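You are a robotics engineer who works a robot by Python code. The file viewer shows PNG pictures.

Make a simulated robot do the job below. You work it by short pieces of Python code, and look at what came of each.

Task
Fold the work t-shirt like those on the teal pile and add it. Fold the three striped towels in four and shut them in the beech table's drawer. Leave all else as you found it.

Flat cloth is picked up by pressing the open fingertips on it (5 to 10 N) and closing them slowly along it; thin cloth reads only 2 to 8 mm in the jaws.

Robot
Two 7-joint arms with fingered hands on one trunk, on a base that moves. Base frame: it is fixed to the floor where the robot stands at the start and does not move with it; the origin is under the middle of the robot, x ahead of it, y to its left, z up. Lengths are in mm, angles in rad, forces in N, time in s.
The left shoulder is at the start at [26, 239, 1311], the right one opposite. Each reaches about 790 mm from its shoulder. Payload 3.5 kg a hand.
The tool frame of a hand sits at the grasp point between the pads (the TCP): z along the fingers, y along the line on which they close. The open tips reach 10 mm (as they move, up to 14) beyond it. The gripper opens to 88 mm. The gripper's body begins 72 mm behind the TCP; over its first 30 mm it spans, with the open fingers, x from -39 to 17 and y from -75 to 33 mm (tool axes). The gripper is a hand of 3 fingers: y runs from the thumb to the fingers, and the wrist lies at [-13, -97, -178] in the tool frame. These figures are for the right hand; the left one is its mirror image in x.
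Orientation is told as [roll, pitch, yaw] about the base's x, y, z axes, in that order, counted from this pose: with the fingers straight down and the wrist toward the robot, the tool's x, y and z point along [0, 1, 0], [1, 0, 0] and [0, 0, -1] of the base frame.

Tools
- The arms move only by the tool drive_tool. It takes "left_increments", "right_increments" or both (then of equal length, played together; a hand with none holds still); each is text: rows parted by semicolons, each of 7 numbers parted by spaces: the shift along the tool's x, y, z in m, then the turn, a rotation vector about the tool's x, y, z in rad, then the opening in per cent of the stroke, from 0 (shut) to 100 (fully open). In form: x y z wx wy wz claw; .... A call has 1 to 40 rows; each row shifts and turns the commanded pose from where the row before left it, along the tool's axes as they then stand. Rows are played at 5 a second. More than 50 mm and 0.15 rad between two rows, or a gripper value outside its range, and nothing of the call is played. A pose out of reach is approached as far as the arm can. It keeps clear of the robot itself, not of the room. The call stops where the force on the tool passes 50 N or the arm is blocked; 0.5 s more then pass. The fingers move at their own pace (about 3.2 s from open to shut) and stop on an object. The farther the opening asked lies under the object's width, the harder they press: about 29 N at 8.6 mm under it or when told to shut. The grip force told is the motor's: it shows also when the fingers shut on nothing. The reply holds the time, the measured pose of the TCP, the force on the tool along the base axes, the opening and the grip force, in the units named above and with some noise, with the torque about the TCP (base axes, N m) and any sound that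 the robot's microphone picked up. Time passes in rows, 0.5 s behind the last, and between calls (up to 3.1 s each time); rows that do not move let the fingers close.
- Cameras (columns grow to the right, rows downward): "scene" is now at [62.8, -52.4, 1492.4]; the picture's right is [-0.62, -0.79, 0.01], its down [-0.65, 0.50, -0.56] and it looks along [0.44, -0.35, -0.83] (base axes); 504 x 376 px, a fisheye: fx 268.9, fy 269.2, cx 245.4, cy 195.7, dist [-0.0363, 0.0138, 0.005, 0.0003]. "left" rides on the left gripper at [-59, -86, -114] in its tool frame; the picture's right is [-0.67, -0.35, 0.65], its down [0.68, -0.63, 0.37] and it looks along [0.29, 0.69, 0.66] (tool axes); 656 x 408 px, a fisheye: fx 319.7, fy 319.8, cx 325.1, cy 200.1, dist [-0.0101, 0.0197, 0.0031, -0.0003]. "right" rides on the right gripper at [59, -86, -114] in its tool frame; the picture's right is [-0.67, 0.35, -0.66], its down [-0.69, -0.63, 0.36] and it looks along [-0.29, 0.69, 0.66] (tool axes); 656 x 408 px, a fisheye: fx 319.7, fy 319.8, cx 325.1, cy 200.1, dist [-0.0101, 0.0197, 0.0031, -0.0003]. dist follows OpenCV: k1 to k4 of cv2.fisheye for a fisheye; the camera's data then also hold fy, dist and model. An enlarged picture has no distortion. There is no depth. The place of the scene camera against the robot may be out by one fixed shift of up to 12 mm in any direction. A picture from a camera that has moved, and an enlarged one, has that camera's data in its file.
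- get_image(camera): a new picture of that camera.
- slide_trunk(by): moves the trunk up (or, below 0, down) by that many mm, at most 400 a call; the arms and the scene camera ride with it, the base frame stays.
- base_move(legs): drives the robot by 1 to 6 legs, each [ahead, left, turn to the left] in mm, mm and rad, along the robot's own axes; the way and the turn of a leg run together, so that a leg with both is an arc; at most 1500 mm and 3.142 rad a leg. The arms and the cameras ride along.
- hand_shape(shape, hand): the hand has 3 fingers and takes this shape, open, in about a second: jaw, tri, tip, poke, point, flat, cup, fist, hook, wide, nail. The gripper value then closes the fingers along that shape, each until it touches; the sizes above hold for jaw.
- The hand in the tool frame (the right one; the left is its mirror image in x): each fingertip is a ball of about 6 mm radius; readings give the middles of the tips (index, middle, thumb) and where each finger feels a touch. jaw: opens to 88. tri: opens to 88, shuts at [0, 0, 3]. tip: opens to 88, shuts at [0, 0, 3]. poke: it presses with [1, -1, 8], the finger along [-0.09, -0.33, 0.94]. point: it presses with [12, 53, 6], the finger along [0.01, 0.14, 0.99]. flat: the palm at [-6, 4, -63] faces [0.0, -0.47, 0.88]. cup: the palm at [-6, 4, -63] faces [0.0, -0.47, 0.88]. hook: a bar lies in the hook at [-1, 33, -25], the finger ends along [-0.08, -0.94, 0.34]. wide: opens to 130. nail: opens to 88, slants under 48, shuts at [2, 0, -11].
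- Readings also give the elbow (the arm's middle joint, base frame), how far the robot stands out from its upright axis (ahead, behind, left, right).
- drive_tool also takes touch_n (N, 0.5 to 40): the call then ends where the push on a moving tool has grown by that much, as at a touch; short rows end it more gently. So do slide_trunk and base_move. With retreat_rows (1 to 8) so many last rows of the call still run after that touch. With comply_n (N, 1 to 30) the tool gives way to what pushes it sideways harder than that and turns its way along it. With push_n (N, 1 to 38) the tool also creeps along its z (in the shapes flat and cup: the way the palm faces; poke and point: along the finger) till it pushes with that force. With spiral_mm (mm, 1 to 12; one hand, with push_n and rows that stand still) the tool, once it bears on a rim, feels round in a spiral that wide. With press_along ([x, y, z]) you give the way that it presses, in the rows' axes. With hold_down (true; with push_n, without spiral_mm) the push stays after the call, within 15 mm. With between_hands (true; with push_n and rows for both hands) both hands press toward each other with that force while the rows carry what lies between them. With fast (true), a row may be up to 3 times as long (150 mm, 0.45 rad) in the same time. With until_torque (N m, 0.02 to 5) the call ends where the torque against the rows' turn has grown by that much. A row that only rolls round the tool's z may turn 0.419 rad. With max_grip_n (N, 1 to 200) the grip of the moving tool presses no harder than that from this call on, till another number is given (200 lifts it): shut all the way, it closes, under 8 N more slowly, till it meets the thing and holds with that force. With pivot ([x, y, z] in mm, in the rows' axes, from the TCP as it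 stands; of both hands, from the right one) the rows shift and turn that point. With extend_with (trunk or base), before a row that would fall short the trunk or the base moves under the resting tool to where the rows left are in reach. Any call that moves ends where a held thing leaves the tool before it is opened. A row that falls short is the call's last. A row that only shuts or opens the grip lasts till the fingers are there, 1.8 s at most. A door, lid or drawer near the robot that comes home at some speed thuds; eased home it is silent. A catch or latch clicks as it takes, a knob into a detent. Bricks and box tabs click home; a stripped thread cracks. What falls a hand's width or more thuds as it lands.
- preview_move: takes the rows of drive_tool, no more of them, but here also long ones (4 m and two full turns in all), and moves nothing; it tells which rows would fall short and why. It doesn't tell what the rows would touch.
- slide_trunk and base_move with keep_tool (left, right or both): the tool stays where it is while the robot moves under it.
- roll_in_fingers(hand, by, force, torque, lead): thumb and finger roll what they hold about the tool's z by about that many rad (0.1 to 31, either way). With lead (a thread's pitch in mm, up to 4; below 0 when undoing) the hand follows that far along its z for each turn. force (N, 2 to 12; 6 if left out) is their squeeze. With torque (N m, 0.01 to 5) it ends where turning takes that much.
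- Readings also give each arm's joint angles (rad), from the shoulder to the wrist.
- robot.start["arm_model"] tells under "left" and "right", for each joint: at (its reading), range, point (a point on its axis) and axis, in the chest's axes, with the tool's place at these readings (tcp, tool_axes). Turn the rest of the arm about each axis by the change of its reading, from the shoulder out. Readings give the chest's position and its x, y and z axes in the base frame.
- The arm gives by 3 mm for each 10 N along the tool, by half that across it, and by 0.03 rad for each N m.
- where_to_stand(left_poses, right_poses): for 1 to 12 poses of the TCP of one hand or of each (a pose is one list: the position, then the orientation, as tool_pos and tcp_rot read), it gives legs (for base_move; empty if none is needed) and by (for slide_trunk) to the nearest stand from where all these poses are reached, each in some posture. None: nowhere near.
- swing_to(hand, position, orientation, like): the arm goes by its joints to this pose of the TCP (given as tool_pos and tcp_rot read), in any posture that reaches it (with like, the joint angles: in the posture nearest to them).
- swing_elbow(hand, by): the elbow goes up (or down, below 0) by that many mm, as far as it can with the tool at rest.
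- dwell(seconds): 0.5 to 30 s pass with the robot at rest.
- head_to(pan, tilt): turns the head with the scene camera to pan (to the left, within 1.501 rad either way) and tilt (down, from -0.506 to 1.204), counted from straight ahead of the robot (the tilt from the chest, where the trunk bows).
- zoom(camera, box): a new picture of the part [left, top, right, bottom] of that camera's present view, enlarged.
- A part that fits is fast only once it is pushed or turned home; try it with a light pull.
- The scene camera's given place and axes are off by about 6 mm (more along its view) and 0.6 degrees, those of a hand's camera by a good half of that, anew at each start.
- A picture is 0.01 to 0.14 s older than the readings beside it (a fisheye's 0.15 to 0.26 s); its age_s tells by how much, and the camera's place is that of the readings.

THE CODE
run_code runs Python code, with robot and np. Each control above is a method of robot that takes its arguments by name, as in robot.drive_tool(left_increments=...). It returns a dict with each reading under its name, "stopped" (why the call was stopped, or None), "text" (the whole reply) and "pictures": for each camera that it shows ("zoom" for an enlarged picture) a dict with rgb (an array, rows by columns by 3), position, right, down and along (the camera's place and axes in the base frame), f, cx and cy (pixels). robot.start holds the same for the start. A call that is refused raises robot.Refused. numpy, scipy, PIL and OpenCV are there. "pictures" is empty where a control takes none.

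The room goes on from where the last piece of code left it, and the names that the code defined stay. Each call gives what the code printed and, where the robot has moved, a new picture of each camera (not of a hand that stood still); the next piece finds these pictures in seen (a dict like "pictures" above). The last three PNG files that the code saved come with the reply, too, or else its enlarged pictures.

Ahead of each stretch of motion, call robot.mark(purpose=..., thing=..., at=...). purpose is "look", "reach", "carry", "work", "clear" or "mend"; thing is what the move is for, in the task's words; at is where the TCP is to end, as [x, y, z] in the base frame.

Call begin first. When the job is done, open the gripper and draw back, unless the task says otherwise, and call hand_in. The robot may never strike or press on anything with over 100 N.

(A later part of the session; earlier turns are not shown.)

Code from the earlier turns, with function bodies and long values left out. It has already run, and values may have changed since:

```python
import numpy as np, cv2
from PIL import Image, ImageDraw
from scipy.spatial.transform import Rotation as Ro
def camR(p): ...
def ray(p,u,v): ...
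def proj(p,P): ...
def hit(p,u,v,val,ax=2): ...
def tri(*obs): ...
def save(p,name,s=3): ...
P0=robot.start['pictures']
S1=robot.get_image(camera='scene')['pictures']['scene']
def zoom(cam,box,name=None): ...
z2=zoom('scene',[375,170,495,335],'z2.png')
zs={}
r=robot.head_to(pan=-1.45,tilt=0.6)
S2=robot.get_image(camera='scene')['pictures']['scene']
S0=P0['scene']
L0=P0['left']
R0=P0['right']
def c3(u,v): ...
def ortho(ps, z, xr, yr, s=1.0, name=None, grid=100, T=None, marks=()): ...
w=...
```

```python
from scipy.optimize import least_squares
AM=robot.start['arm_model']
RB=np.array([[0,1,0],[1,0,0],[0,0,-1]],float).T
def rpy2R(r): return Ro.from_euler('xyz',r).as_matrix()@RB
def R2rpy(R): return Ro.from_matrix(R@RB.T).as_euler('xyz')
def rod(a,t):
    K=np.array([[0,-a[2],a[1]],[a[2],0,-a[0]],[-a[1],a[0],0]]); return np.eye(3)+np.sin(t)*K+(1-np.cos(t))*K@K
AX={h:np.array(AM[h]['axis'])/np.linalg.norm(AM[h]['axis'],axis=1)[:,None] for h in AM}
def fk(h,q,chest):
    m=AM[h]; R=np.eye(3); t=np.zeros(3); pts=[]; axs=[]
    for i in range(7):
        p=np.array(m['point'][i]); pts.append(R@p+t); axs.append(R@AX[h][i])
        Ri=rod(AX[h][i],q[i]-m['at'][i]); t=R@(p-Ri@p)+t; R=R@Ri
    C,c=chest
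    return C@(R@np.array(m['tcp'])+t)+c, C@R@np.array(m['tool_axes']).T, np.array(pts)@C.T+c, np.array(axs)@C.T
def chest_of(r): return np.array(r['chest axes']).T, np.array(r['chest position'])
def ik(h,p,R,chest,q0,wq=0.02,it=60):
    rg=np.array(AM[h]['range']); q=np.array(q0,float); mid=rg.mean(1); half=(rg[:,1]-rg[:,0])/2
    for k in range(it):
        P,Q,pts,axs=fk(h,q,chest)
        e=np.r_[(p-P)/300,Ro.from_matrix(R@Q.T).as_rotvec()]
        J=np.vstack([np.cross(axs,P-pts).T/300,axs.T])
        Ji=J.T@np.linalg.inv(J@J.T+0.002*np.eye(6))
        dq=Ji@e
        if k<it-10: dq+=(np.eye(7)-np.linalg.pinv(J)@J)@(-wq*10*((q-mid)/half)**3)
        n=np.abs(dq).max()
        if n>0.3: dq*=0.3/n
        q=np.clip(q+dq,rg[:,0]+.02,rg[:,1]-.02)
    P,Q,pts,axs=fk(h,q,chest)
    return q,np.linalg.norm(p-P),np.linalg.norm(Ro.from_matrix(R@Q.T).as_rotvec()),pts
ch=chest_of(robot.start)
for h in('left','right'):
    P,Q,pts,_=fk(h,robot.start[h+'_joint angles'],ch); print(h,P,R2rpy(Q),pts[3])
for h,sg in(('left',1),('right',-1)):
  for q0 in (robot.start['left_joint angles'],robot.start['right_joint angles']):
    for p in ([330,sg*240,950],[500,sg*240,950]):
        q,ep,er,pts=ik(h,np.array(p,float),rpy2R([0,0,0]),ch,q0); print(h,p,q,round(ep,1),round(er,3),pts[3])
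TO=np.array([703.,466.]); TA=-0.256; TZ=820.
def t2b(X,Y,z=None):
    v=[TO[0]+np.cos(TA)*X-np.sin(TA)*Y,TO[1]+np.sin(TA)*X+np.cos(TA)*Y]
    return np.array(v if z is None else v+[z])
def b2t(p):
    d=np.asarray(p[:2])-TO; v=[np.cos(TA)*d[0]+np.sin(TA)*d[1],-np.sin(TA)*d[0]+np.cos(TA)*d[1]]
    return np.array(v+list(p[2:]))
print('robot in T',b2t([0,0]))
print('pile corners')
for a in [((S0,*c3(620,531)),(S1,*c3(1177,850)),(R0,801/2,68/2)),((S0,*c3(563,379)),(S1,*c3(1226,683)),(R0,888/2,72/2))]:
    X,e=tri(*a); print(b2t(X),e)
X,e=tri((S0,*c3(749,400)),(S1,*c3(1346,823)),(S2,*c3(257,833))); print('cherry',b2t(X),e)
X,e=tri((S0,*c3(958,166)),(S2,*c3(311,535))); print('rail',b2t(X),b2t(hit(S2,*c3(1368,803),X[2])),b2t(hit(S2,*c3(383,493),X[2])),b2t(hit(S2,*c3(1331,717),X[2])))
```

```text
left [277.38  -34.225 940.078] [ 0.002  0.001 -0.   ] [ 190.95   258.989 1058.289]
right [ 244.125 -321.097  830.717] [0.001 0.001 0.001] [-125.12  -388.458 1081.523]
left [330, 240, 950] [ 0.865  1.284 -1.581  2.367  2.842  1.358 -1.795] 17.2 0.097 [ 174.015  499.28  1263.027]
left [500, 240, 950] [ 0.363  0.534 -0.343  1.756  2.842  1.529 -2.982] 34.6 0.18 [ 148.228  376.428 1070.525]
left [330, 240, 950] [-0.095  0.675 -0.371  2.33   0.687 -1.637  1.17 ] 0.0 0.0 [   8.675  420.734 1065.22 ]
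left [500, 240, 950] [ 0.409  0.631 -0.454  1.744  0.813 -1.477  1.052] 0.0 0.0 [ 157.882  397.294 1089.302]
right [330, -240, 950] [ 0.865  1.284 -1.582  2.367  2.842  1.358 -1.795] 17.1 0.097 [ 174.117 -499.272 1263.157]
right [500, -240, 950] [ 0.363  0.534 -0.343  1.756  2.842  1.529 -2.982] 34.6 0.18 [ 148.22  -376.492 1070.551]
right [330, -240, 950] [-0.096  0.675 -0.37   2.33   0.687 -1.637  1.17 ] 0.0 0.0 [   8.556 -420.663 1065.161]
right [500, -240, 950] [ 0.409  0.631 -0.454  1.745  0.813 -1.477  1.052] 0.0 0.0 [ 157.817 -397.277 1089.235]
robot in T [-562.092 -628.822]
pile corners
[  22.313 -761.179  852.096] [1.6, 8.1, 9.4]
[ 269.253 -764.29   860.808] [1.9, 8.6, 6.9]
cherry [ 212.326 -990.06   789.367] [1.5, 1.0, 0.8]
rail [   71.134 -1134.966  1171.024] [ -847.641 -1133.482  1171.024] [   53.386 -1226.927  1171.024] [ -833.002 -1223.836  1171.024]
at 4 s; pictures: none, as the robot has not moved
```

```python
from scipy.interpolate import PchipInterpolator, CubicSpline
from scipy.spatial.transform import Slerp
ST=dict(robot.start); OP={'left':100.,'right':100.}
def upd(r):
    for k,v in r.items():
        if k not in('pictures',): ST[k]=v
    return r
upd(r)
def cur(h): return np.array(ST[h+'_tool_pos'],float), rpy2R(ST[h+'_tcp_rot'])
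def TR(yaw=0,pitch=0,roll=0): return Ro.from_euler('xyz',[roll,pitch,TA+yaw]).as_matrix()@RB
def W(X,Y,z,yaw=0,pitch=0,roll=0,op=None): return (t2b(X,Y,z),TR(yaw,pitch,roll),op)
def base_T():
    x,y,a=ST['robot x, y, heading']; return np.r_[b2t([x,y]),a-TA]
def status(r=None):
    if r is not None and r.get('stopped'): print('STOPPED:',r['stopped'])
    if r is not None:
        for l in r['text'].split('\n'):
            if not any(l.startswith(s) for s in('clock','left_','right_','trunk travel','robot x','stands out','chest','head pan')): print('  >',l)
    for h in('left','right'):
        p,R=cur(h); e=R2rpy(R); e[2]-=TA
        print(h[0].upper(),'T',b2t(p).round(1),'rpy',e.round(2),'F',ST[h+'_force'],'w',ST[h+'_gripper_width'],'g',ST[h+'_grip_force'],'q',np.round(ST[h+'_joint angles'],2),'el',b2t(ST[h+'_elbow']).round())
    print('t',ST['clock'],'base',base_T().round(3),'chest',b2t(ST['chest position']).round(),'bow',round(float(-np.arcsin(ST['chest axes'][0][2])),2),'trunk',ST['trunk travel left (down, up)'],'out',ST['stands out'])
def mkpath(paths,v=200,w=0.6,ease=True,n=None):
    # paths: {hand:[(p,R,op),...]} same number of waypoints; smooth curve through them, shared timing
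    K=len(next(iter(paths.values()))); D={}
    for h,wp in paths.items():
        p0,R0=cur(h); ps=[p0]+[np.array(x[0],float) for x in wp]; Rs=[R0]; os_=[OP[h]]
        for x in wp: Rs.append(Rs[-1] if x[1] is None else x[1]); os_.append(os_[-1] if x[2] is None else x[2])
        D[h]=(np.array(ps),Ro.from_matrix(np.array(Rs)),np.array(os_,float))
    dt=np.array([max(max(np.linalg.norm(d[0][i+1]-d[0][i])/v,(d[1][i].inv()*d[1][i+1]).magnitude()/w) for d in D.values()) for i in range(K)])+1e-3
    tt=np.r_[0,np.cumsum(dt)]
    N=n or max(1,int(np.ceil(tt[-1]*5))+(1 if ease else 0))
    while True:
        s=np.arange(1,N+1)/N
        if ease and N>=4:
            vel=np.ones(N); vel[0]=vel[-1]=0.5; s=np.cumsum(vel)/vel.sum()
        s=np.clip(s*tt[-1],0,tt[-1]); out={}; ok=True
        for h,(ps,Rs,os_) in D.items():
            P=PchipInterpolator(tt,ps)(s); RR=Slerp(tt,Rs)(s).as_matrix(); O=np.interp(s,tt,os_)
            out[h]=list(zip(P,RR,O))
            pp=np.vstack([ps[:1],P]); rr=Ro.from_matrix(np.concatenate([Rs[0].as_matrix()[None],RR]))
            if np.linalg.norm(np.diff(pp,axis=0),axis=1).max()>49 or (rr[:-1].inv()*rr[1:]).magnitude().max()>0.148: ok=False
        if ok: return out
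        N+=1
def rows_of(h,seq,start=None):
    p,R=start or cur(h); rows=[]
    for P,Q,o in seq:
        d=R.T@(P-p)/1000; wv=Ro.from_matrix(R.T@Q).as_rotvec()
        rows.append('%.5f %.5f %.5f %.5f %.5f %.5f %.1f'%(*d,*wv,o)); p,R=P,Q
    return rows
def play(seqs,**kw):
    rows={h:rows_of(h,s) for h,s in seqs.items()}; N=len(next(iter(rows.values())))
    for i in range(0,N,40):
        r=upd(robot.drive_tool(**{h+'_increments':'; '.join(x[i:i+40]) for h,x in rows.items()},**kw))
        for h,s in seqs.items(): OP[h]=float(s[min(i+39,N-1)][2])
        if r.get('stopped'): break
    return r
def go(left=None,right=None,v=200,w=0.6,n=None,ease=True,**kw):
    paths={h:x for h,x in(('left',left),('right',right)) if x}
    return play(mkpath(paths,v,w,ease,n),**kw)
def prev(left=None,right=None,v=200,w=0.6):
    paths={h:x for h,x in(('left',left),('right',right)) if x}
    seqs=mkpath(paths,v,w); N=len(next(iter(seqs.values())))
    if N>40: seqs={h:[s[i] for i in np.linspace(0,N-1,40).round().astype(int)] for h,s in seqs.items()}
    print(N,'rows:',robot.preview_move(**{h+'_increments':'; '.join(rows_of(h,s)) for h,s in seqs.items()})['text'])
def mark(purpose,thing,at=None):
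    if at is None: robot.mark(purpose=purpose,thing=thing)
    else: robot.mark(purpose=purpose,thing=thing,at=[float(round(a,1)) for a in at])
def snap(cam='scene'): return robot.get_image(camera=cam)['pictures'][cam]
mark('reach','work t-shirt',[390,230,960])
r=upd(robot.swing_to(hand='left',position=[390,230,960],orientation=[0,0,0],like=[0.1,0.65,-0.4,2.1,0.7,-1.55,1.1])); status(r)
mark('reach','work t-shirt',[380,-230,960])
r=go(right=[(np.array([380,-230,960.]),rpy2R([0,0,0]),60)]); status(r)
r=upd(robot.head_to(pan=0.0,tilt=0.8))
r=upd(robot.slide_trunk(by=-200,keep_tool='both')); status(r)
```

```text
L T [-242.8 -307.7  959.7] rpy [-0.   -0.    0.26] F [-1.5, 0.1, -1.0] w 87.8 g 0.0 q [ 0.12  0.67 -0.41  2.18  0.78 -1.68  1.21] el [-595. -207. 1068.]
R T [-244.1 -878.6  829.4] rpy [0.   0.   0.26] F [-0.4, -0.5, -0.6] w 87.6 g 0.0 q [-0.54  0.56 -0.17  2.08  0.47 -0.92  0.58] el [ -585. -1037.  1081.]
t 8.5 base [-565.264 -629.342    0.25 ] chest [-586. -635. 1307.] bow 0.02 trunk [-382.0, 73.0] out [450.0, 230.0, 490.0, 460.0]
  > right joints allow a turn about the tool's z of: [0.873, -5.236]
L T [-242.2 -307.2  959.3] rpy [-0.    0.    0.26] F [-1.5, -0.2, -1.9] w 87.8 g 0.0 q [ 0.12  0.67 -0.41  2.18  0.78 -1.68  1.21] el [-595. -207. 1068.]
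R T [-135.9 -754.4  960.7] rpy [0.   0.   0.26] F [-1.2, -2.1, -2.0] w 52.1 g 0.1 q [-0.    0.33 -0.19  2.21  0.7  -1.8   0.9 ] el [-441. -941. 1021.]
t 11.0 base [-565.264 -629.342    0.25 ] chest [-585. -635. 1307.] bow 0.02 trunk [-382.0, 73.0] out [460.0, 230.0, 490.0, 400.0]
  > right hand out of reach, approached as far as the arm can: row 1
L T [-242.5 -307.2  960.3] rpy [-0.   -0.    0.26] F [0.3, 1.9, -0.3] w 87.8 g 0.0 q [ 0.33  0.72 -0.23  2.44  1.28 -2.23  1.55] el [-535. -180.  980.]
R T [-136.4 -754.1  962.2] rpy [0.   0.   0.26] F [0.5, -0.8, -1.1] w 52.2 g 0.0 q [ 0.26  0.13  0.04  2.48  1.19 -2.64  1.22] el [-377. -864.  906.]
t 15.3 base [-565.264 -629.342    0.25 ] chest [-564. -629. 1199.] bow 0.09 trunk [-273.0, 182.0] out [460.0, 230.0, 500.0, 320.0]
at 15 s; pictures: scene, right, left
```

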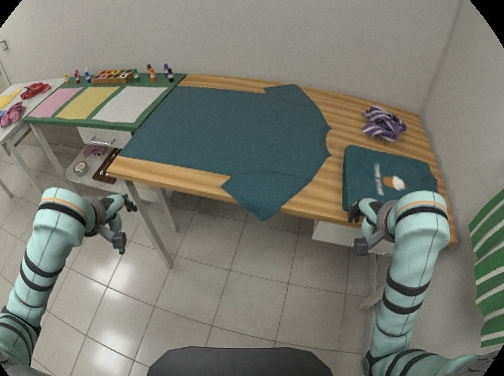

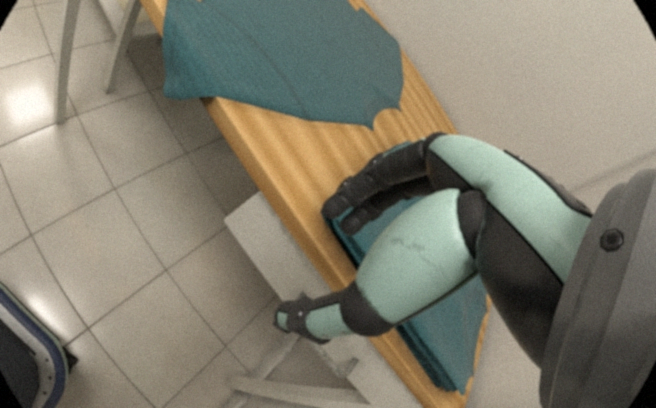

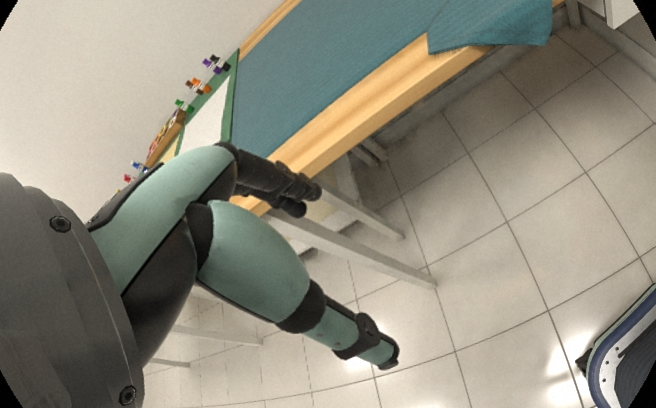

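```python
S3,L3,R3=seen['scene'],seen['left'],seen['right']
def leg_to(X,Y,hd):
    x,y,a=ST['robot x, y, heading']; d=t2b(X,Y)-[x,y]; th=TA+hd-a
    d=np.array([[np.cos(a),np.sin(a)],[-np.sin(a),np.cos(a)]])@d
    if abs(th)>1e-4:
        V=np.array([[np.sin(th),-(1-np.cos(th))],[1-np.cos(th),np.sin(th)]])/th; d=np.linalg.solve(V,d)
    return [float(d[0]),float(d[1]),float(th)]
def base_to(X,Y,hd=0,**kw):
    return upd(robot.base_move(legs=[leg_to(X,Y,hd)],**kw))
mark('reach','work t-shirt',t2b(70,-520,960))
r=base_to(-320,-300,0); status(r)
```

```text
L T [ 69.8 -62.8 958.9] rpy [-0.    0.    0.01] F [-0.3, 0.3, 0.1] w 87.8 g 0.0 q [ 0.33  0.72 -0.23  2.44  1.28 -2.23  1.54] el [-183.  132.  980.]
R T [  62.8 -522.4  960.9] rpy [0.   0.   0.01] F [-1.7, 0.1, -1.3] w 52.2 g 0.0 q [ 0.26  0.13  0.04  2.47  1.18 -2.63  1.22] el [-199. -571.  906.]
t 18.3 base [-321.613 -295.672    0.005] chest [-321. -295. 1199.] bow 0.09 trunk [-274.0, 180.0] out [460.0, 260.0, 500.0, 320.0]
at 18 s; pictures: scene, right, left
```

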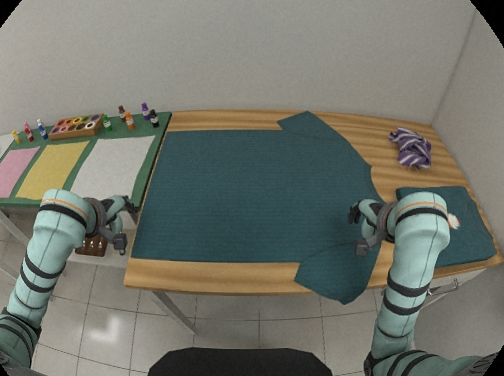

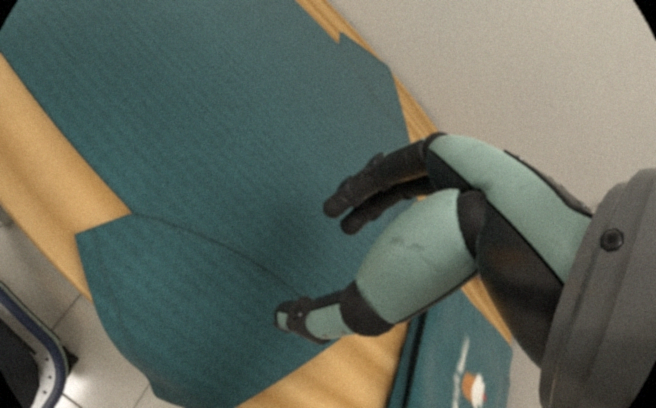

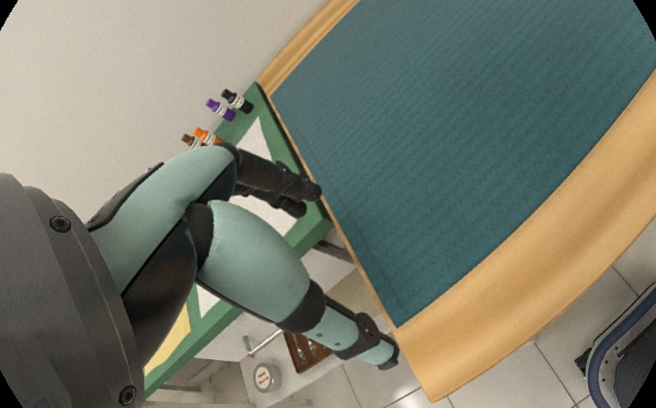

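```python
S4,L4,R4=seen['scene'],seen['left'],seen['right']
def oT(ps,z,xr,yr,s=1,name=None,**k): return ortho(ps,z,xr,yr,s,name,T=(TO,TA),**k)
feats={'HN':(73,-3),'HF':(575,0),'AN':(70,-417),'CN':(24,-401),'AF':(577,-419),'CF':(628,-398),'KN':(244,-707),'KF':(401,-705)}
views={'S0':S0,'S1':S1,'S2':S2,'S3':S3,'S4':S4,'L0':L0,'L3':L3,'L4':L4,'R3':R3,'R4':R4}
tiles=[]
for fn,(X,Y) in feats.items():
    row=[]
    for vn,p in views.items():
        t=oT(p,820,(X-60,X+60),(Y-60,Y+60),1.2); t=np.ascontiguousarray(t)
        cv2.drawMarker(t,(72,72),(255,0,0),cv2.MARKER_CROSS,10,1); cv2.putText(t,fn+vn,(2,12),0,0.4,(255,255,0),1); row.append(t)
    tiles.append(np.hstack(row))
Image.fromarray(np.vstack(tiles)).save('t.png')
```

```text
at 18 s; pictures: t.png
```

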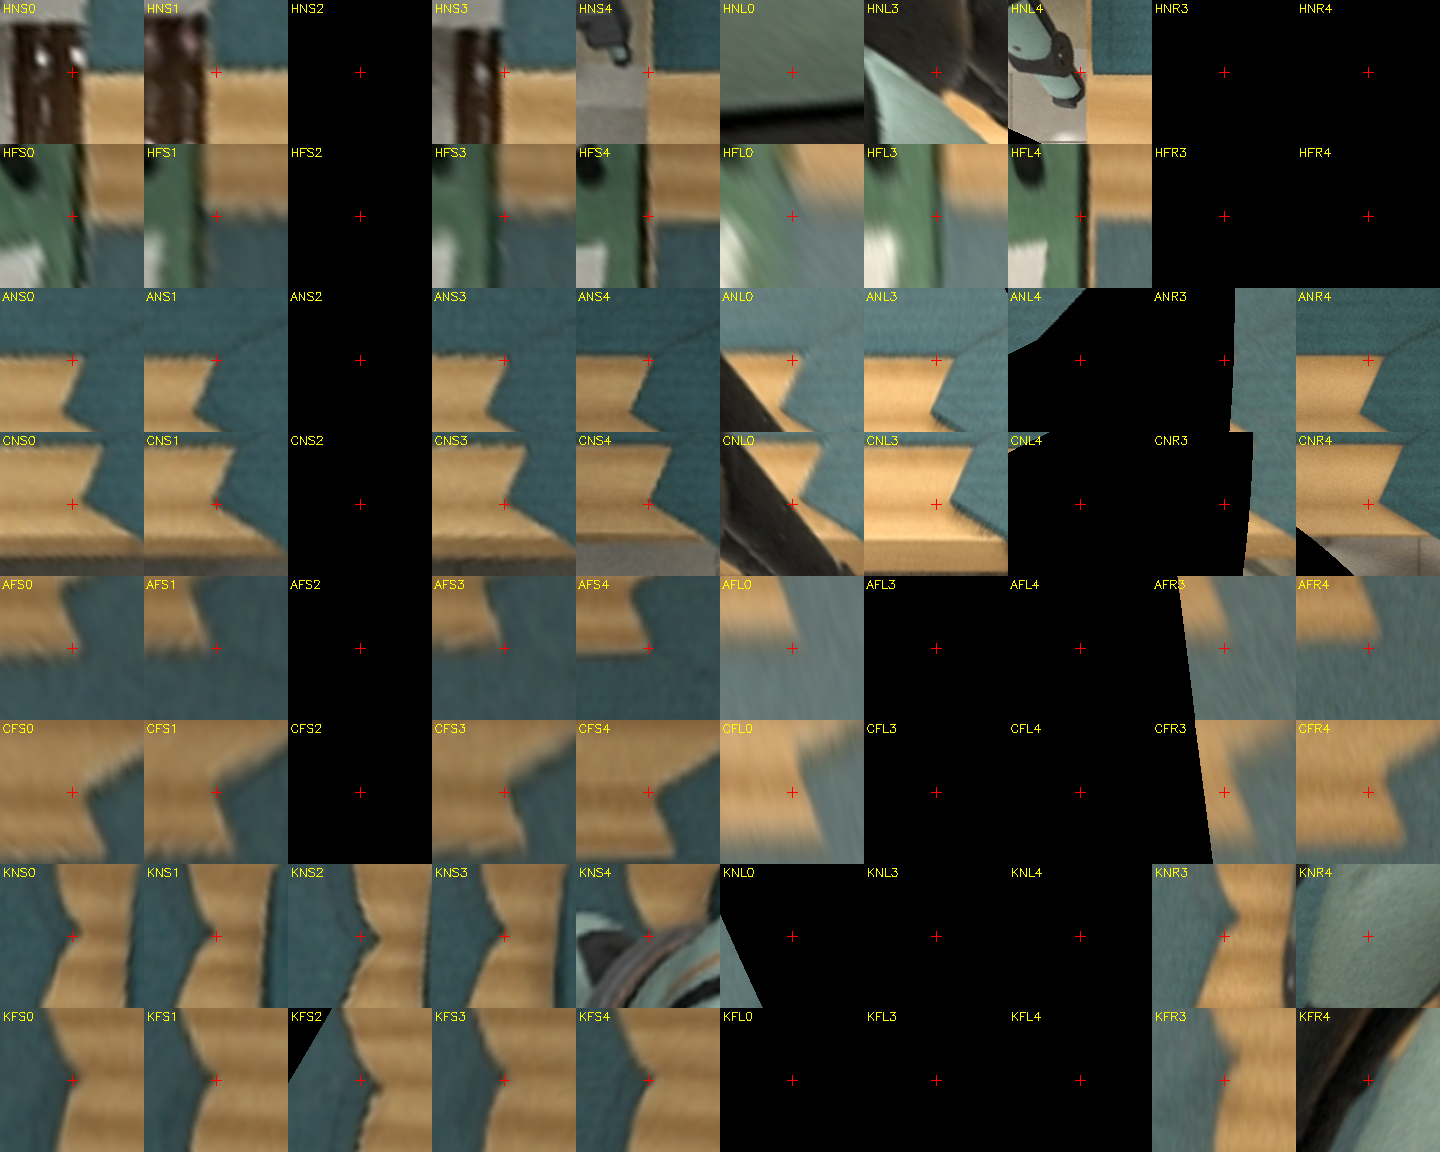

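```python
picks={'HN':dict(S0=(84,72),S1=(208,70),S3=(503,72),S4=(650,73),L4=(1093,74)),
'HF':dict(S0=(88,221),S1=(213,215),S3=(508,220),S4=(658,223),L3=(945,215),L4=(1096,217)),
'AN':dict(S0=(87,354),S1=(215,355),S3=(511,355),S4=(654,355),L0=(806,353),L3=(957,353),R4=(1384,356)),
'CN':dict(S0=(82,500),S1=(213,504),S3=(505,502),S4=(651,503),L0=(798,500),L3=(950,503),R4=(1379,503)),
'AF':dict(S0=(82,656),S1=(211,648),S3=(503,652),S4=(653,655),L0=(799,637),R3=(1230,635),R4=(1382,639)),
'CF':dict(S0=(83,795),S1=(215,787),S3=(510,787),S4=(655,794),R4=(1383,776)),
'KN':dict(S0=(81,931),S1=(215,936),S2=(381,938),S3=(507,932),R3=(1241,917)),
'KF':dict(S0=(78,1075),S1=(216,1080),S2=(384,1090),S3=(507,1075),S4=(656,1077),R3=(1240,1057))}
OBS=[]
vn=list(views); fn=list(feats)
for f,d in picks.items():
    for v,(u,w) in d.items():
        du=u-vn.index(v)*144-72; dv=w-fn.index(f)*144-72
        OBS.append((fn.index(f),v,proj(views[v],t2b(feats[f][0]-dv/1.2,feats[f][1]-du/1.2,820))))
def corr(p,c,shift=np.zeros(3)):
    q=dict(p); R=camR(p); R2=R@Ro.from_rotvec(c[:3]).as_matrix()
    q['position']=np.asarray(p['position'])+R@c[3:6]+shift; q['right'],q['down'],q['along']=R2.T
    return q
def res(x):
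    cs={'S':x[0:6],'L':x[6:12],'R':x[12:18]}; z=x[18]; P=x[22:].reshape(-1,2); out=[]
    for i,v,uv in OBS:
        q=corr(views[v],cs[v[0]],x[19:22] if v[0]=='S' else np.zeros(3)); out+=list((proj(q,t2b(*P[i],z))-uv)/0.7)
    out+=list(x[0:3]/0.008)+list(x[3:6]/5)+list(x[6:9]/0.005)+list(x[9:12]/2.5)+list(x[12:15]/0.005)+list(x[15:18]/2.5)+list(x[19:22]/5)
    return np.array(out)
x0=np.r_[np.zeros(18),820,0,0,0,np.array(list(feats.values())).ravel()]
so=least_squares(res,x0,x_scale='jac'); x=so.x
print(x[:6],x[6:12],x[12:18],x[18:22]); print(dict(zip(fn,x[22:].reshape(-1,2).round()))); print(np.std(so.fun[:-21])*0.7)
CAL={'scene':(x[0:6].copy(),x[19:22].copy()),'left':(x[6:12].copy(),np.zeros(3)),'right':(x[12:18].copy(),np.zeros(3))}
def C(p,cam='scene'): return corr(p,*CAL[cam])
TZ=x[18]
_=oT([C(S1),C(zs['shirt1']),C(z2)],TZ,(-150,800),(-1250,100),1.1,'o1.png')
_=oT([C(z2)],865,(-50,400),(-1200,-650),2,'o2.png',grid=50)
```

```text
[-0.008 -0.001  0.002  5.116  0.861 -5.915] [ 0.002  0.003  0.002 -1.81   0.129  0.472] [-0.    -0.004 -0.001 -0.575  2.477  0.975] [824.168   2.764  -5.955   4.394]
{'HN': array([ 71., -14.]), 'HF': array([564., -16.]), 'AN': array([  69., -433.]), 'CN': array([  21., -412.]), 'AF': array([ 564., -432.]), 'CF': array([ 619., -413.]), 'KN': array([ 242., -721.]), 'KF': array([ 396., -719.])}
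0.3463091437814622
at 18 s; pictures: o1.png, o2.png
```

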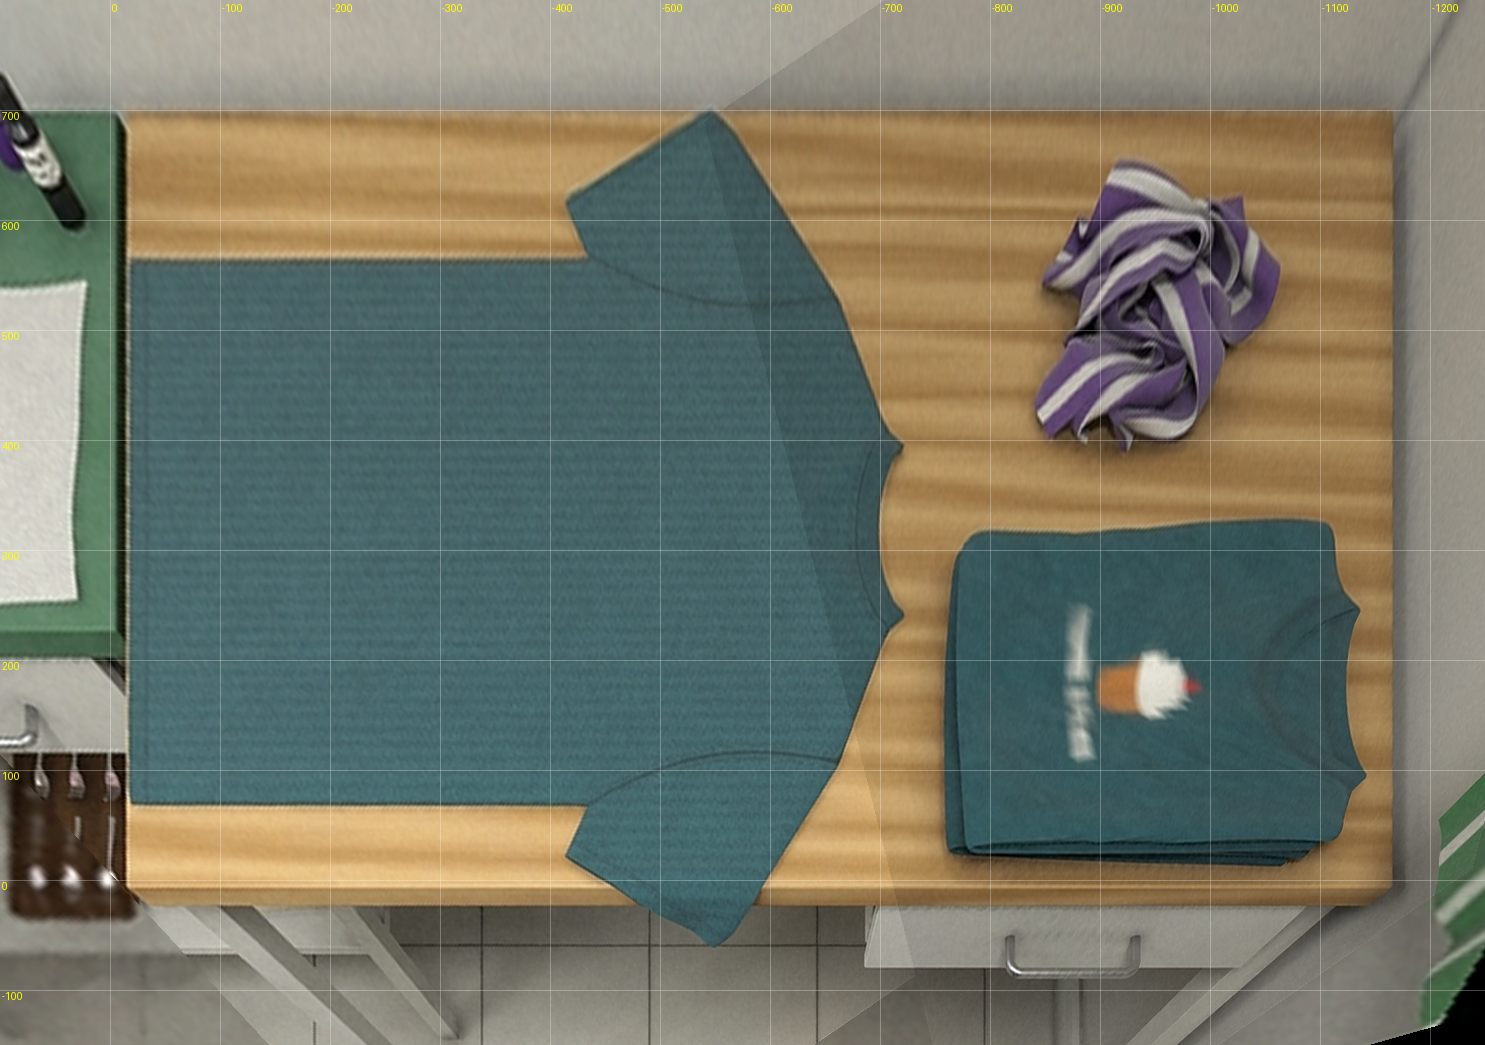

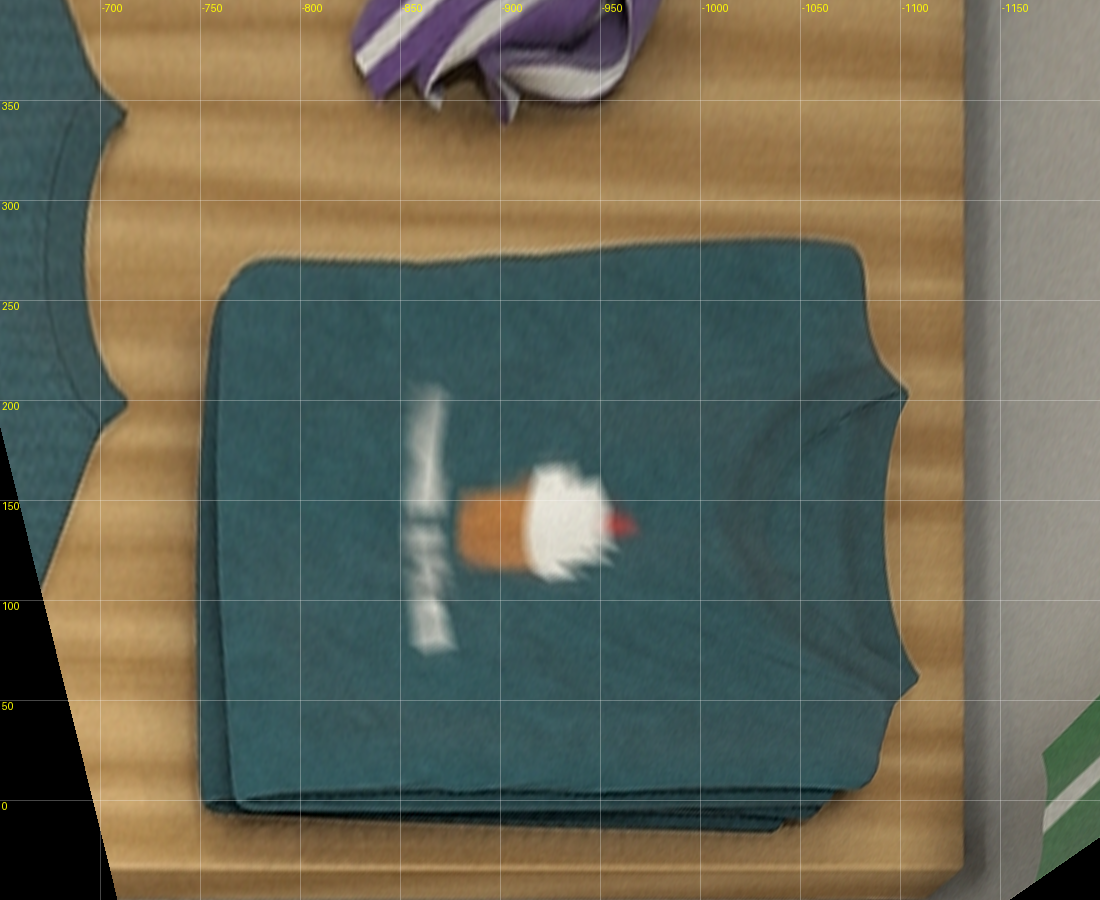

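```python
def still(h,ops): return '; '.join('0 0 0 0 0 0 %.1f'%o for o in ops)
def press(hs,n=7,rows=6,**kw):
    return upd(robot.drive_tool(**{h+'_increments':still(h,[OP[h]]*rows) for h in hs},push_n=n,**kw))
def pinch(hs,n=7,rows=8,tail=3,**kw):
    r=upd(robot.drive_tool(**{h+'_increments':still(h,list(np.linspace(OP[h],0,rows+1)[1:])+[0]*tail) for h in hs},push_n=n,**kw))
    for h in hs: OP[h]=0.
    return r
def tips(h):
    p,R=cur(h); return np.array([b2t(p+R@np.array(t)) for t in ST[h+'_fingertips']]).round(1)
mark('reach','work t-shirt',t2b(102,-42,TZ+10))
r=go(left=[W(100,-44,TZ+60,op=42),W(102,-42,TZ+20,op=42)],right=[W(38,-543,TZ+60,op=42),W(36,-545,TZ+20,op=42)],v=130); status(r)
r=press(['left','right'],7,6); status(r); print(tips('left'),tips('right'))
print(r['text'])
```

```text
> left joints allow a turn about the tool's z of: [5.061, -1.396]
  > right joints allow a turn about the tool's z of: [0.873, -5.236]
L T [101.2 -42.7 845. ] rpy [-0.  0. -0.] F [0.7, 0.7, 0.1] w 35.7 g 0.1 q [ 0.16  0.67 -0.32  2.13  0.81 -1.62  1.1 ] el [-231.  121.  957.]
R T [  35.2 -545.6  844.1] rpy [-0.  0. -0.] F [-0.6, -1.0, -1.8] w 37.2 g 0.1 q [-0.12  0.37 -0.13  2.34  0.7  -1.74  0.86] el [-315. -643.  915.]
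t 20.5 base [-321.613 -295.672    0.005] chest [-323. -296. 1199.] bow 0.09 trunk [-274.0, 180.0] out [480.0, 260.0, 490.0, 410.0]
  > left joints allow a turn about the tool's z of: [5.061, -1.396]
  > right joints allow a turn about the tool's z of: [0.873, -5.061]
L T [100.3 -42.2 838.1] rpy [-0.  0. -0.] F [-0.4, -0.1, 2.3] w 35.7 g 0.0 q [ 0.16  0.67 -0.32  2.12  0.78 -1.59  1.09] el [-234.  121.  956.]
R T [  35.3 -545.4  830.9] rpy [-0. -0. -0.] F [-0.1, -1.2, 8.1] w 37.5 g 0.1 q [-0.13  0.37 -0.14  2.3   0.65 -1.66  0.83] el [-321. -643.  916.]
t 21.8 base [-321.613 -295.672    0.005] chest [-323. -296. 1199.] bow 0.09 trunk [-274.0, 180.0] out [480.0, 260.0, 490.0, 410.0]
[[124.7 -47.1 835.2]
 [125.4 -33.7 835.1]
 [ 74.6 -41.9 835.4]] [[  59.  -540.6  828.2]
 [  59.3 -553.8  827.5]
 [   9.8 -545.8  829.1]]
clock: 21.8
left_tool_pos: [789.4, 399.8, 838.1]
left_tcp_rot: [-0.002, 0.002, -0.258]
left_force: [-0.4, -0.1, 2.3]
left_mean force: [-0.39, 0.68, 1.88]
left_wrist_torque: [0.06, 0.07, -0.04]
left_gripper_width: 35.7
left_grip_force: 0.0
left_shape: jaw
left_fingertips: [[-4.9, 24.4, 2.9], [8.5, 25.0, 2.9], [0.2, -25.7, 2.8]]
left_joint angles: [0.155, 0.667, -0.325, 2.117, 0.784, -1.592, 1.091]
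left_elbow: [507.0, 642.0, 956.0]
right_tool_pos: [599.0, -70.6, 830.9]
right_tcp_rot: [-0.002, -0.002, -0.258]
right_force: [-0.1, -1.2, 8.1]
right_mean force: [-0.48, -0.33, -0.38]
right_wrist_torque: [-0.06, -0.22, 0.21]
right_gripper_width: 37.5
right_grip_force: 0.1
right_shape: jaw
right_fingertips: [[4.9, 23.7, 2.7], [-8.3, 24.0, 3.5], [-0.4, -25.5, 1.7]]
right_joint angles: [-0.133, 0.374, -0.143, 2.304, 0.651, -1.658, 0.831]
right_elbow: [230.0, -75.0, 916.0]
left joints allow a turn about the tool's z of: [5.061, -1.396]
right joints allow a turn about the tool's z of: [0.873, -5.061]
trunk travel left (down, up): [-274.0, 180.0]
robot x, y, heading: [317.0, 261.4, -0.251]
stands out: [480.0, 260.0, 490.0, 410.0]
chest position: [315.1, 261.5, 1198.9]
chest axes: [[0.9655, -0.2452, -0.0875], [0.2461, 0.9692, -0.0005], [0.0849, -0.021, 0.9962]]
head pan, tilt: [-0.002, 0.798]
at 22 s; pictures: scene, right, left
```

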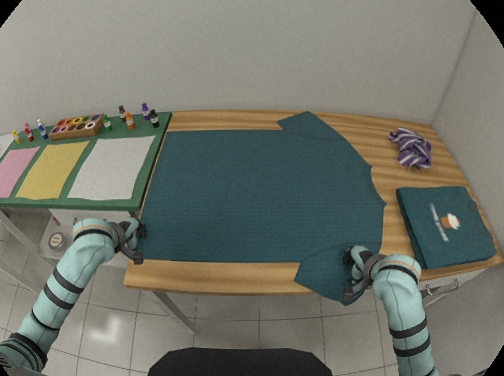

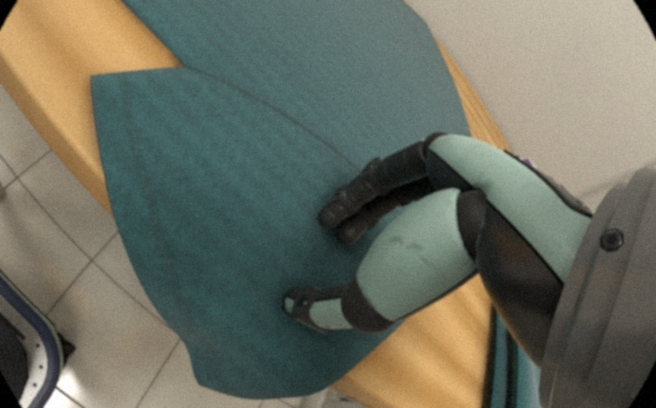

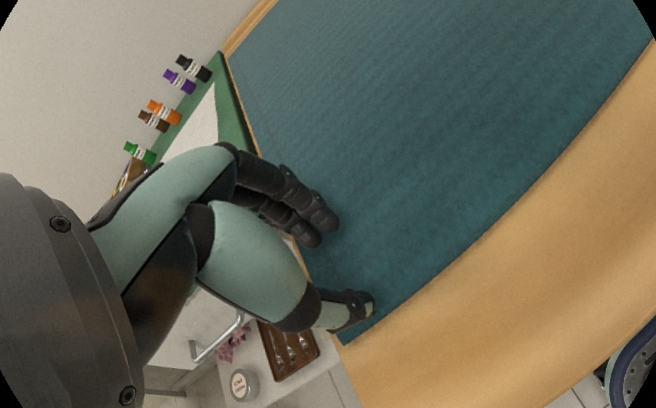

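```python
mark('reach','work t-shirt',t2b(102,-42,831))
r=press(['left','right'],7,7); status(r)
r=pinch(['left','right'],7,8,3); status(r); print(tips('left'),tips('right')); print(r['text'][:900])
```

```text
> left joints allow a turn about the tool's z of: [5.061, -1.396]
  > right joints allow a turn about the tool's z of: [0.873, -5.061]
L T [100.  -42.3 830.9] rpy [-0. -0. -0.] F [0.8, 1.2, 5.4] w 37.8 g 0.1 q [ 0.14  0.66 -0.33  2.1   0.75 -1.56  1.08] el [-237.  120.  955.]
R T [  35.2 -545.1  830.8] rpy [ 0. -0. -0.] F [0.0, 0.6, 7.0] w 38.4 g 0.1 q [-0.13  0.37 -0.14  2.3   0.65 -1.66  0.83] el [-321. -643.  916.]
t 23.7 base [-321.613 -295.672    0.005] chest [-324. -296. 1199.] bow 0.09 trunk [-274.0, 180.0] out [480.0, 260.0, 490.0, 410.0]
  > left joints allow a turn about the tool's z of: [5.061, -1.396]
  > right joints allow a turn about the tool's z of: [0.873, -5.061]
L T [100.3 -42.4 830.8] rpy [-0. -0. -0.] F [0.9, 1.1, 7.7] w 4.8 g 28.7 q [ 0.15  0.66 -0.33  2.1   0.75 -1.55  1.08] el [-237.  120.  955.]
R T [  35.2 -545.6  830.3] rpy [ 0.   -0.01 -0.  ] F [0.3, -1.1, 8.3] w 4.3 g 28.8 q [-0.14  0.38 -0.14  2.3   0.64 -1.64  0.83] el [-321. -644.  916.]
t 28.2 base [-321.613 -295.672    0.005] chest [-324. -296. 1199.] bow 0.09 trunk [-274.0, 180.0] out [460.0, 260.0, 490.0, 410.0]
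[[109.4 -47.4 828. ]
 [107.1 -33.1 829. ]
 [ 96.6 -43.3 829.4]] [[  44.2 -540.6  827.4]
 [  41.9 -554.7  828.6]
 [  32.  -543.9  829.3]]
clock: 28.2
left_tool_pos: [789.3, 399.6, 830.8]
left_tcp_rot: [-0.003, -0.005, -0.257]
left_force: [0.9, 1.1, 7.7]
left_mean force: [0.83, 0.4, 6.89]
left_wrist_torque: [-0.17, -0.11, -0.1]
left_gripper_width: 4.8
left_grip_force: 28.7
left_shape: jaw
left_fingertips: [[-5.0, 9.1, 2.9], [9.3, 6.8, 1.8], [-0.9, -3.7, 1.4]]
left_joint angles: [0.147, 0.661, -0.333, 2.1, 0.752, -1.552, 1.077]
left_elbow: [504.0, 642.0, 955.0]
right_tool_pos: [598.9, -70.7, 830.3]
right_tcp_rot: [0.002, -0.007, -0.257]
right_force: [0.3, -1.1, 8.3]
right_mean force: [0.4, -1.04, 6.75]
right_wrist_torque: [-0.09, -0.27, -0.11]
right_gripper_width: 4.3
right_grip_force: 28.8
right_shape: jaw
right_fingertips: [[5.0, 9.0, 3.0], [-9.1, 6.7, 1.7], [1.7, -3.2, 1.0]]
right_joint angles: [-0.136, 0.375, -0.143, 2.302, 0.644, -1.644, 0.827]
right_elbow: [229.0, -76.0, 916.0]
left joints allow a turn about the tool's
at 28 s; pictures: scene, right, left
```

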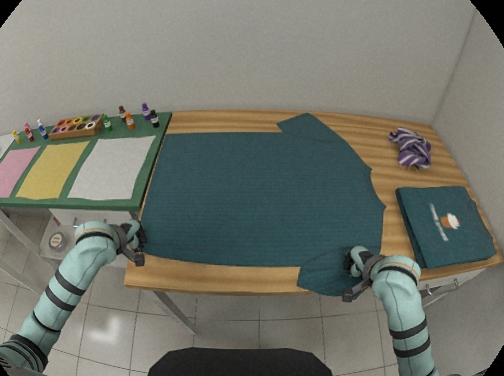

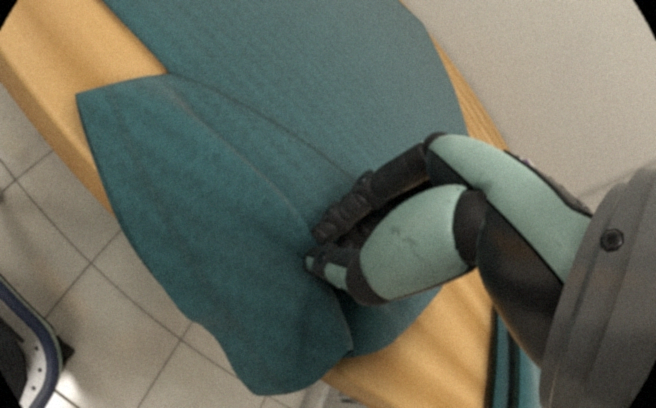

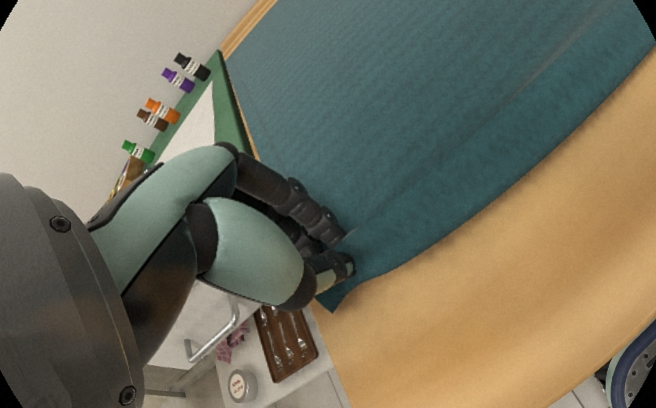

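```python
TZ=822.
def top(name='top.png',xr=(-150,750),yr=(-1200,50),s=1.1,z=None,marks=(),grid=100):
    # sharp top-down map from zooms of the present scene view
    z=TZ if z is None else z
    p=C(snap()); ps=[p]
    nx=max(1,int(np.ceil((xr[1]-xr[0])/480))); ny=max(1,int(np.ceil((yr[1]-yr[0])/440)))
    xs=np.linspace(*xr,nx+1); ys=np.linspace(*yr,ny+1)
    for i in range(nx):
        for j in range(ny):
            uv=proj(p,np.array([t2b(a,b,z) for a in np.linspace(xs[i],xs[i+1],3) for b in np.linspace(ys[j],ys[j+1],3)]))
            lo=np.clip(uv.min(0)-4,0,[503,375]); hi=np.clip(uv.max(0)+4,0,[503,375])
            if (hi-lo).min()<20: continue
            try: ps.append(C(zoom('scene',[*lo,*hi])))
            except Exception as e: print(e)
    ps=[ps[0]]+sorted(ps[1:],key=lambda q:q['f'])
    oT(ps,z,xr,yr,s,name,marks=marks,grid=grid); return ps
_=top()
```

```text
at 28 s; pictures: top.png
```

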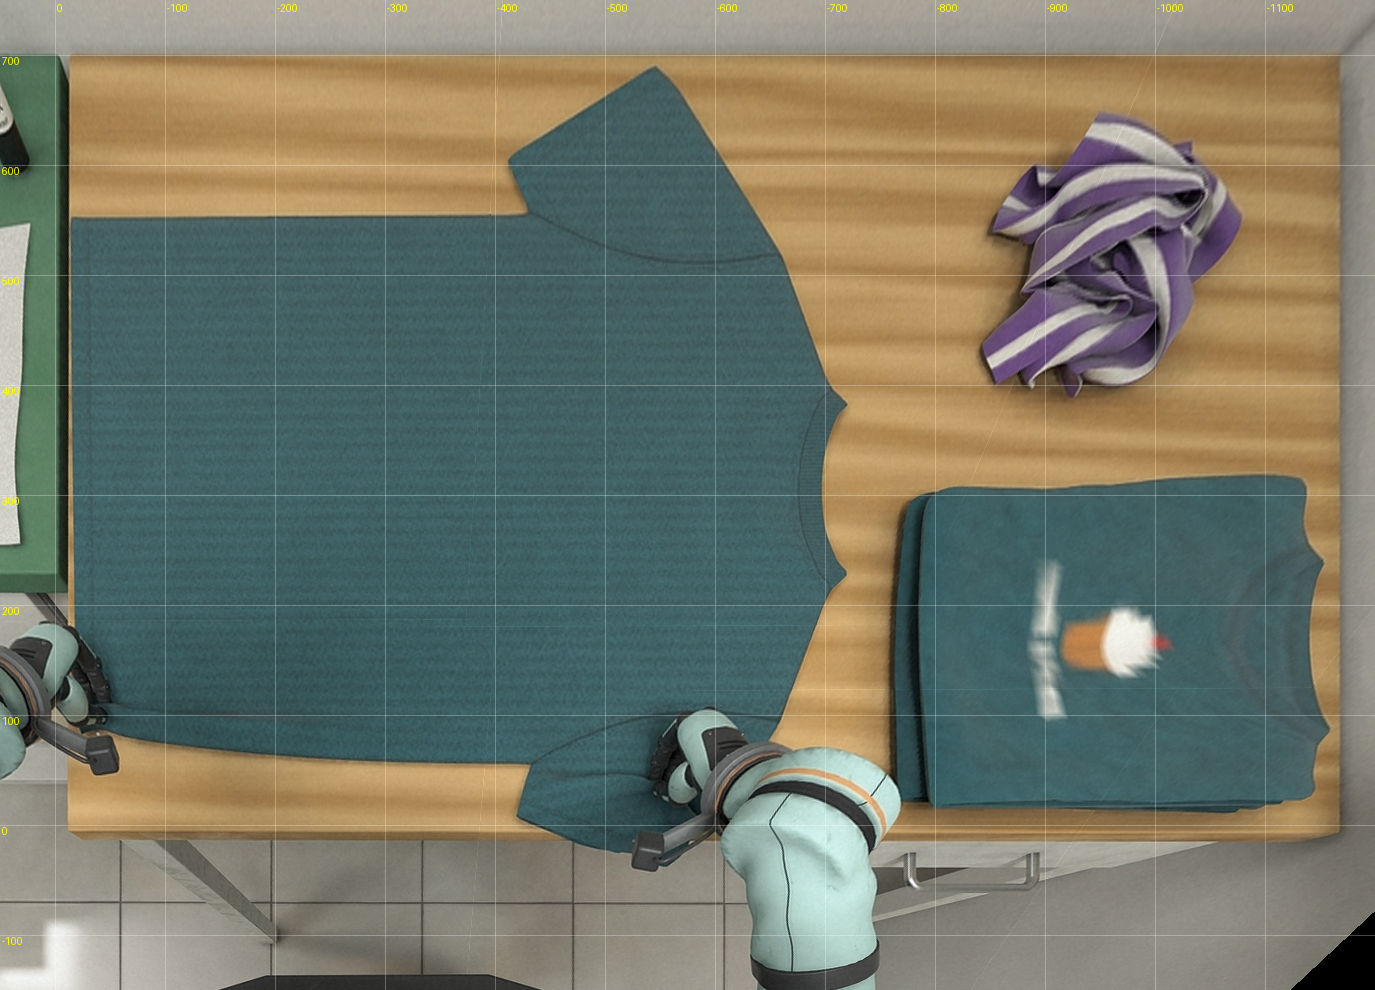

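```python
def arc(p0,p1,h,n=6,yaw=(0,0),pitch=(0,0),roll=(0,0),op=None):
    p0=np.array(p0,float); p1=np.array(p1,float); out=[]
    for t in np.linspace(0,1,n+1)[1:]:
        s=(1-np.cos(np.pi*t))/2; p=p0+(p1-p0)*s; p[2]=p0[2]+(p1[2]-p0[2])*s+h*np.sin(np.pi*t)
        f=lambda a:a[0]+(a[1]-a[0])*t
        out.append(W(*p,f(yaw),f(pitch),f(roll),op))
    return out
def tp(h): return b2t(cur(h)[0])
Lw=arc(tp('left'),(240,-42,846),52,8,pitch=(0,0.35)); Rw=arc(tp('right'),(304,-545,850),105,8,pitch=(0,0.25))
prev(Lw,Rw,v=130)
mark('work','work t-shirt',t2b(304,-545,850))
r=go(Lw,Rw,v=130); status(r)
_=top()
```

```text
16 rows: every row is in reach
left fingertips at the last pose, as now bent (base frame): [[931.0, 357.0, 836.0], [933.0, 371.0, 838.0], [921.0, 364.0, 842.0]]
right fingertips at the last pose, as now bent (base frame): [[867.0, -135.0, 840.0], [863.0, -148.0, 841.0], [856.0, -136.0, 845.0]]
  > left joints allow a turn about the tool's z of: [1.047, -1.396]
  > right joints allow a turn about the tool's z of: [1.047, -0.698]
L T [241.  -42.6 841.7] rpy [0.   0.35 0.  ] F [0.7, 0.4, 3.4] w 3.2 g 28.8 q [ 0.76  0.52 -0.36  1.28  1.15 -1.79  0.93] el [ -64.   57. 1012.]
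R T [ 304.  -544.9  844.9] rpy [-0.    0.26  0.  ] F [-1.2, -0.9, 0.0] w 2.7 g 28.8 q [ 0.87  0.35 -0.12  1.    0.84 -1.62  0.66] el [ -32. -595. 1020.]
t 32.7 base [-321.613 -295.672    0.005] chest [-320. -296. 1199.] bow 0.09 trunk [-274.0, 180.0] out [680.0, 260.0, 430.0, 360.0]
at 33 s; pictures: scene, right, left, top.png
```

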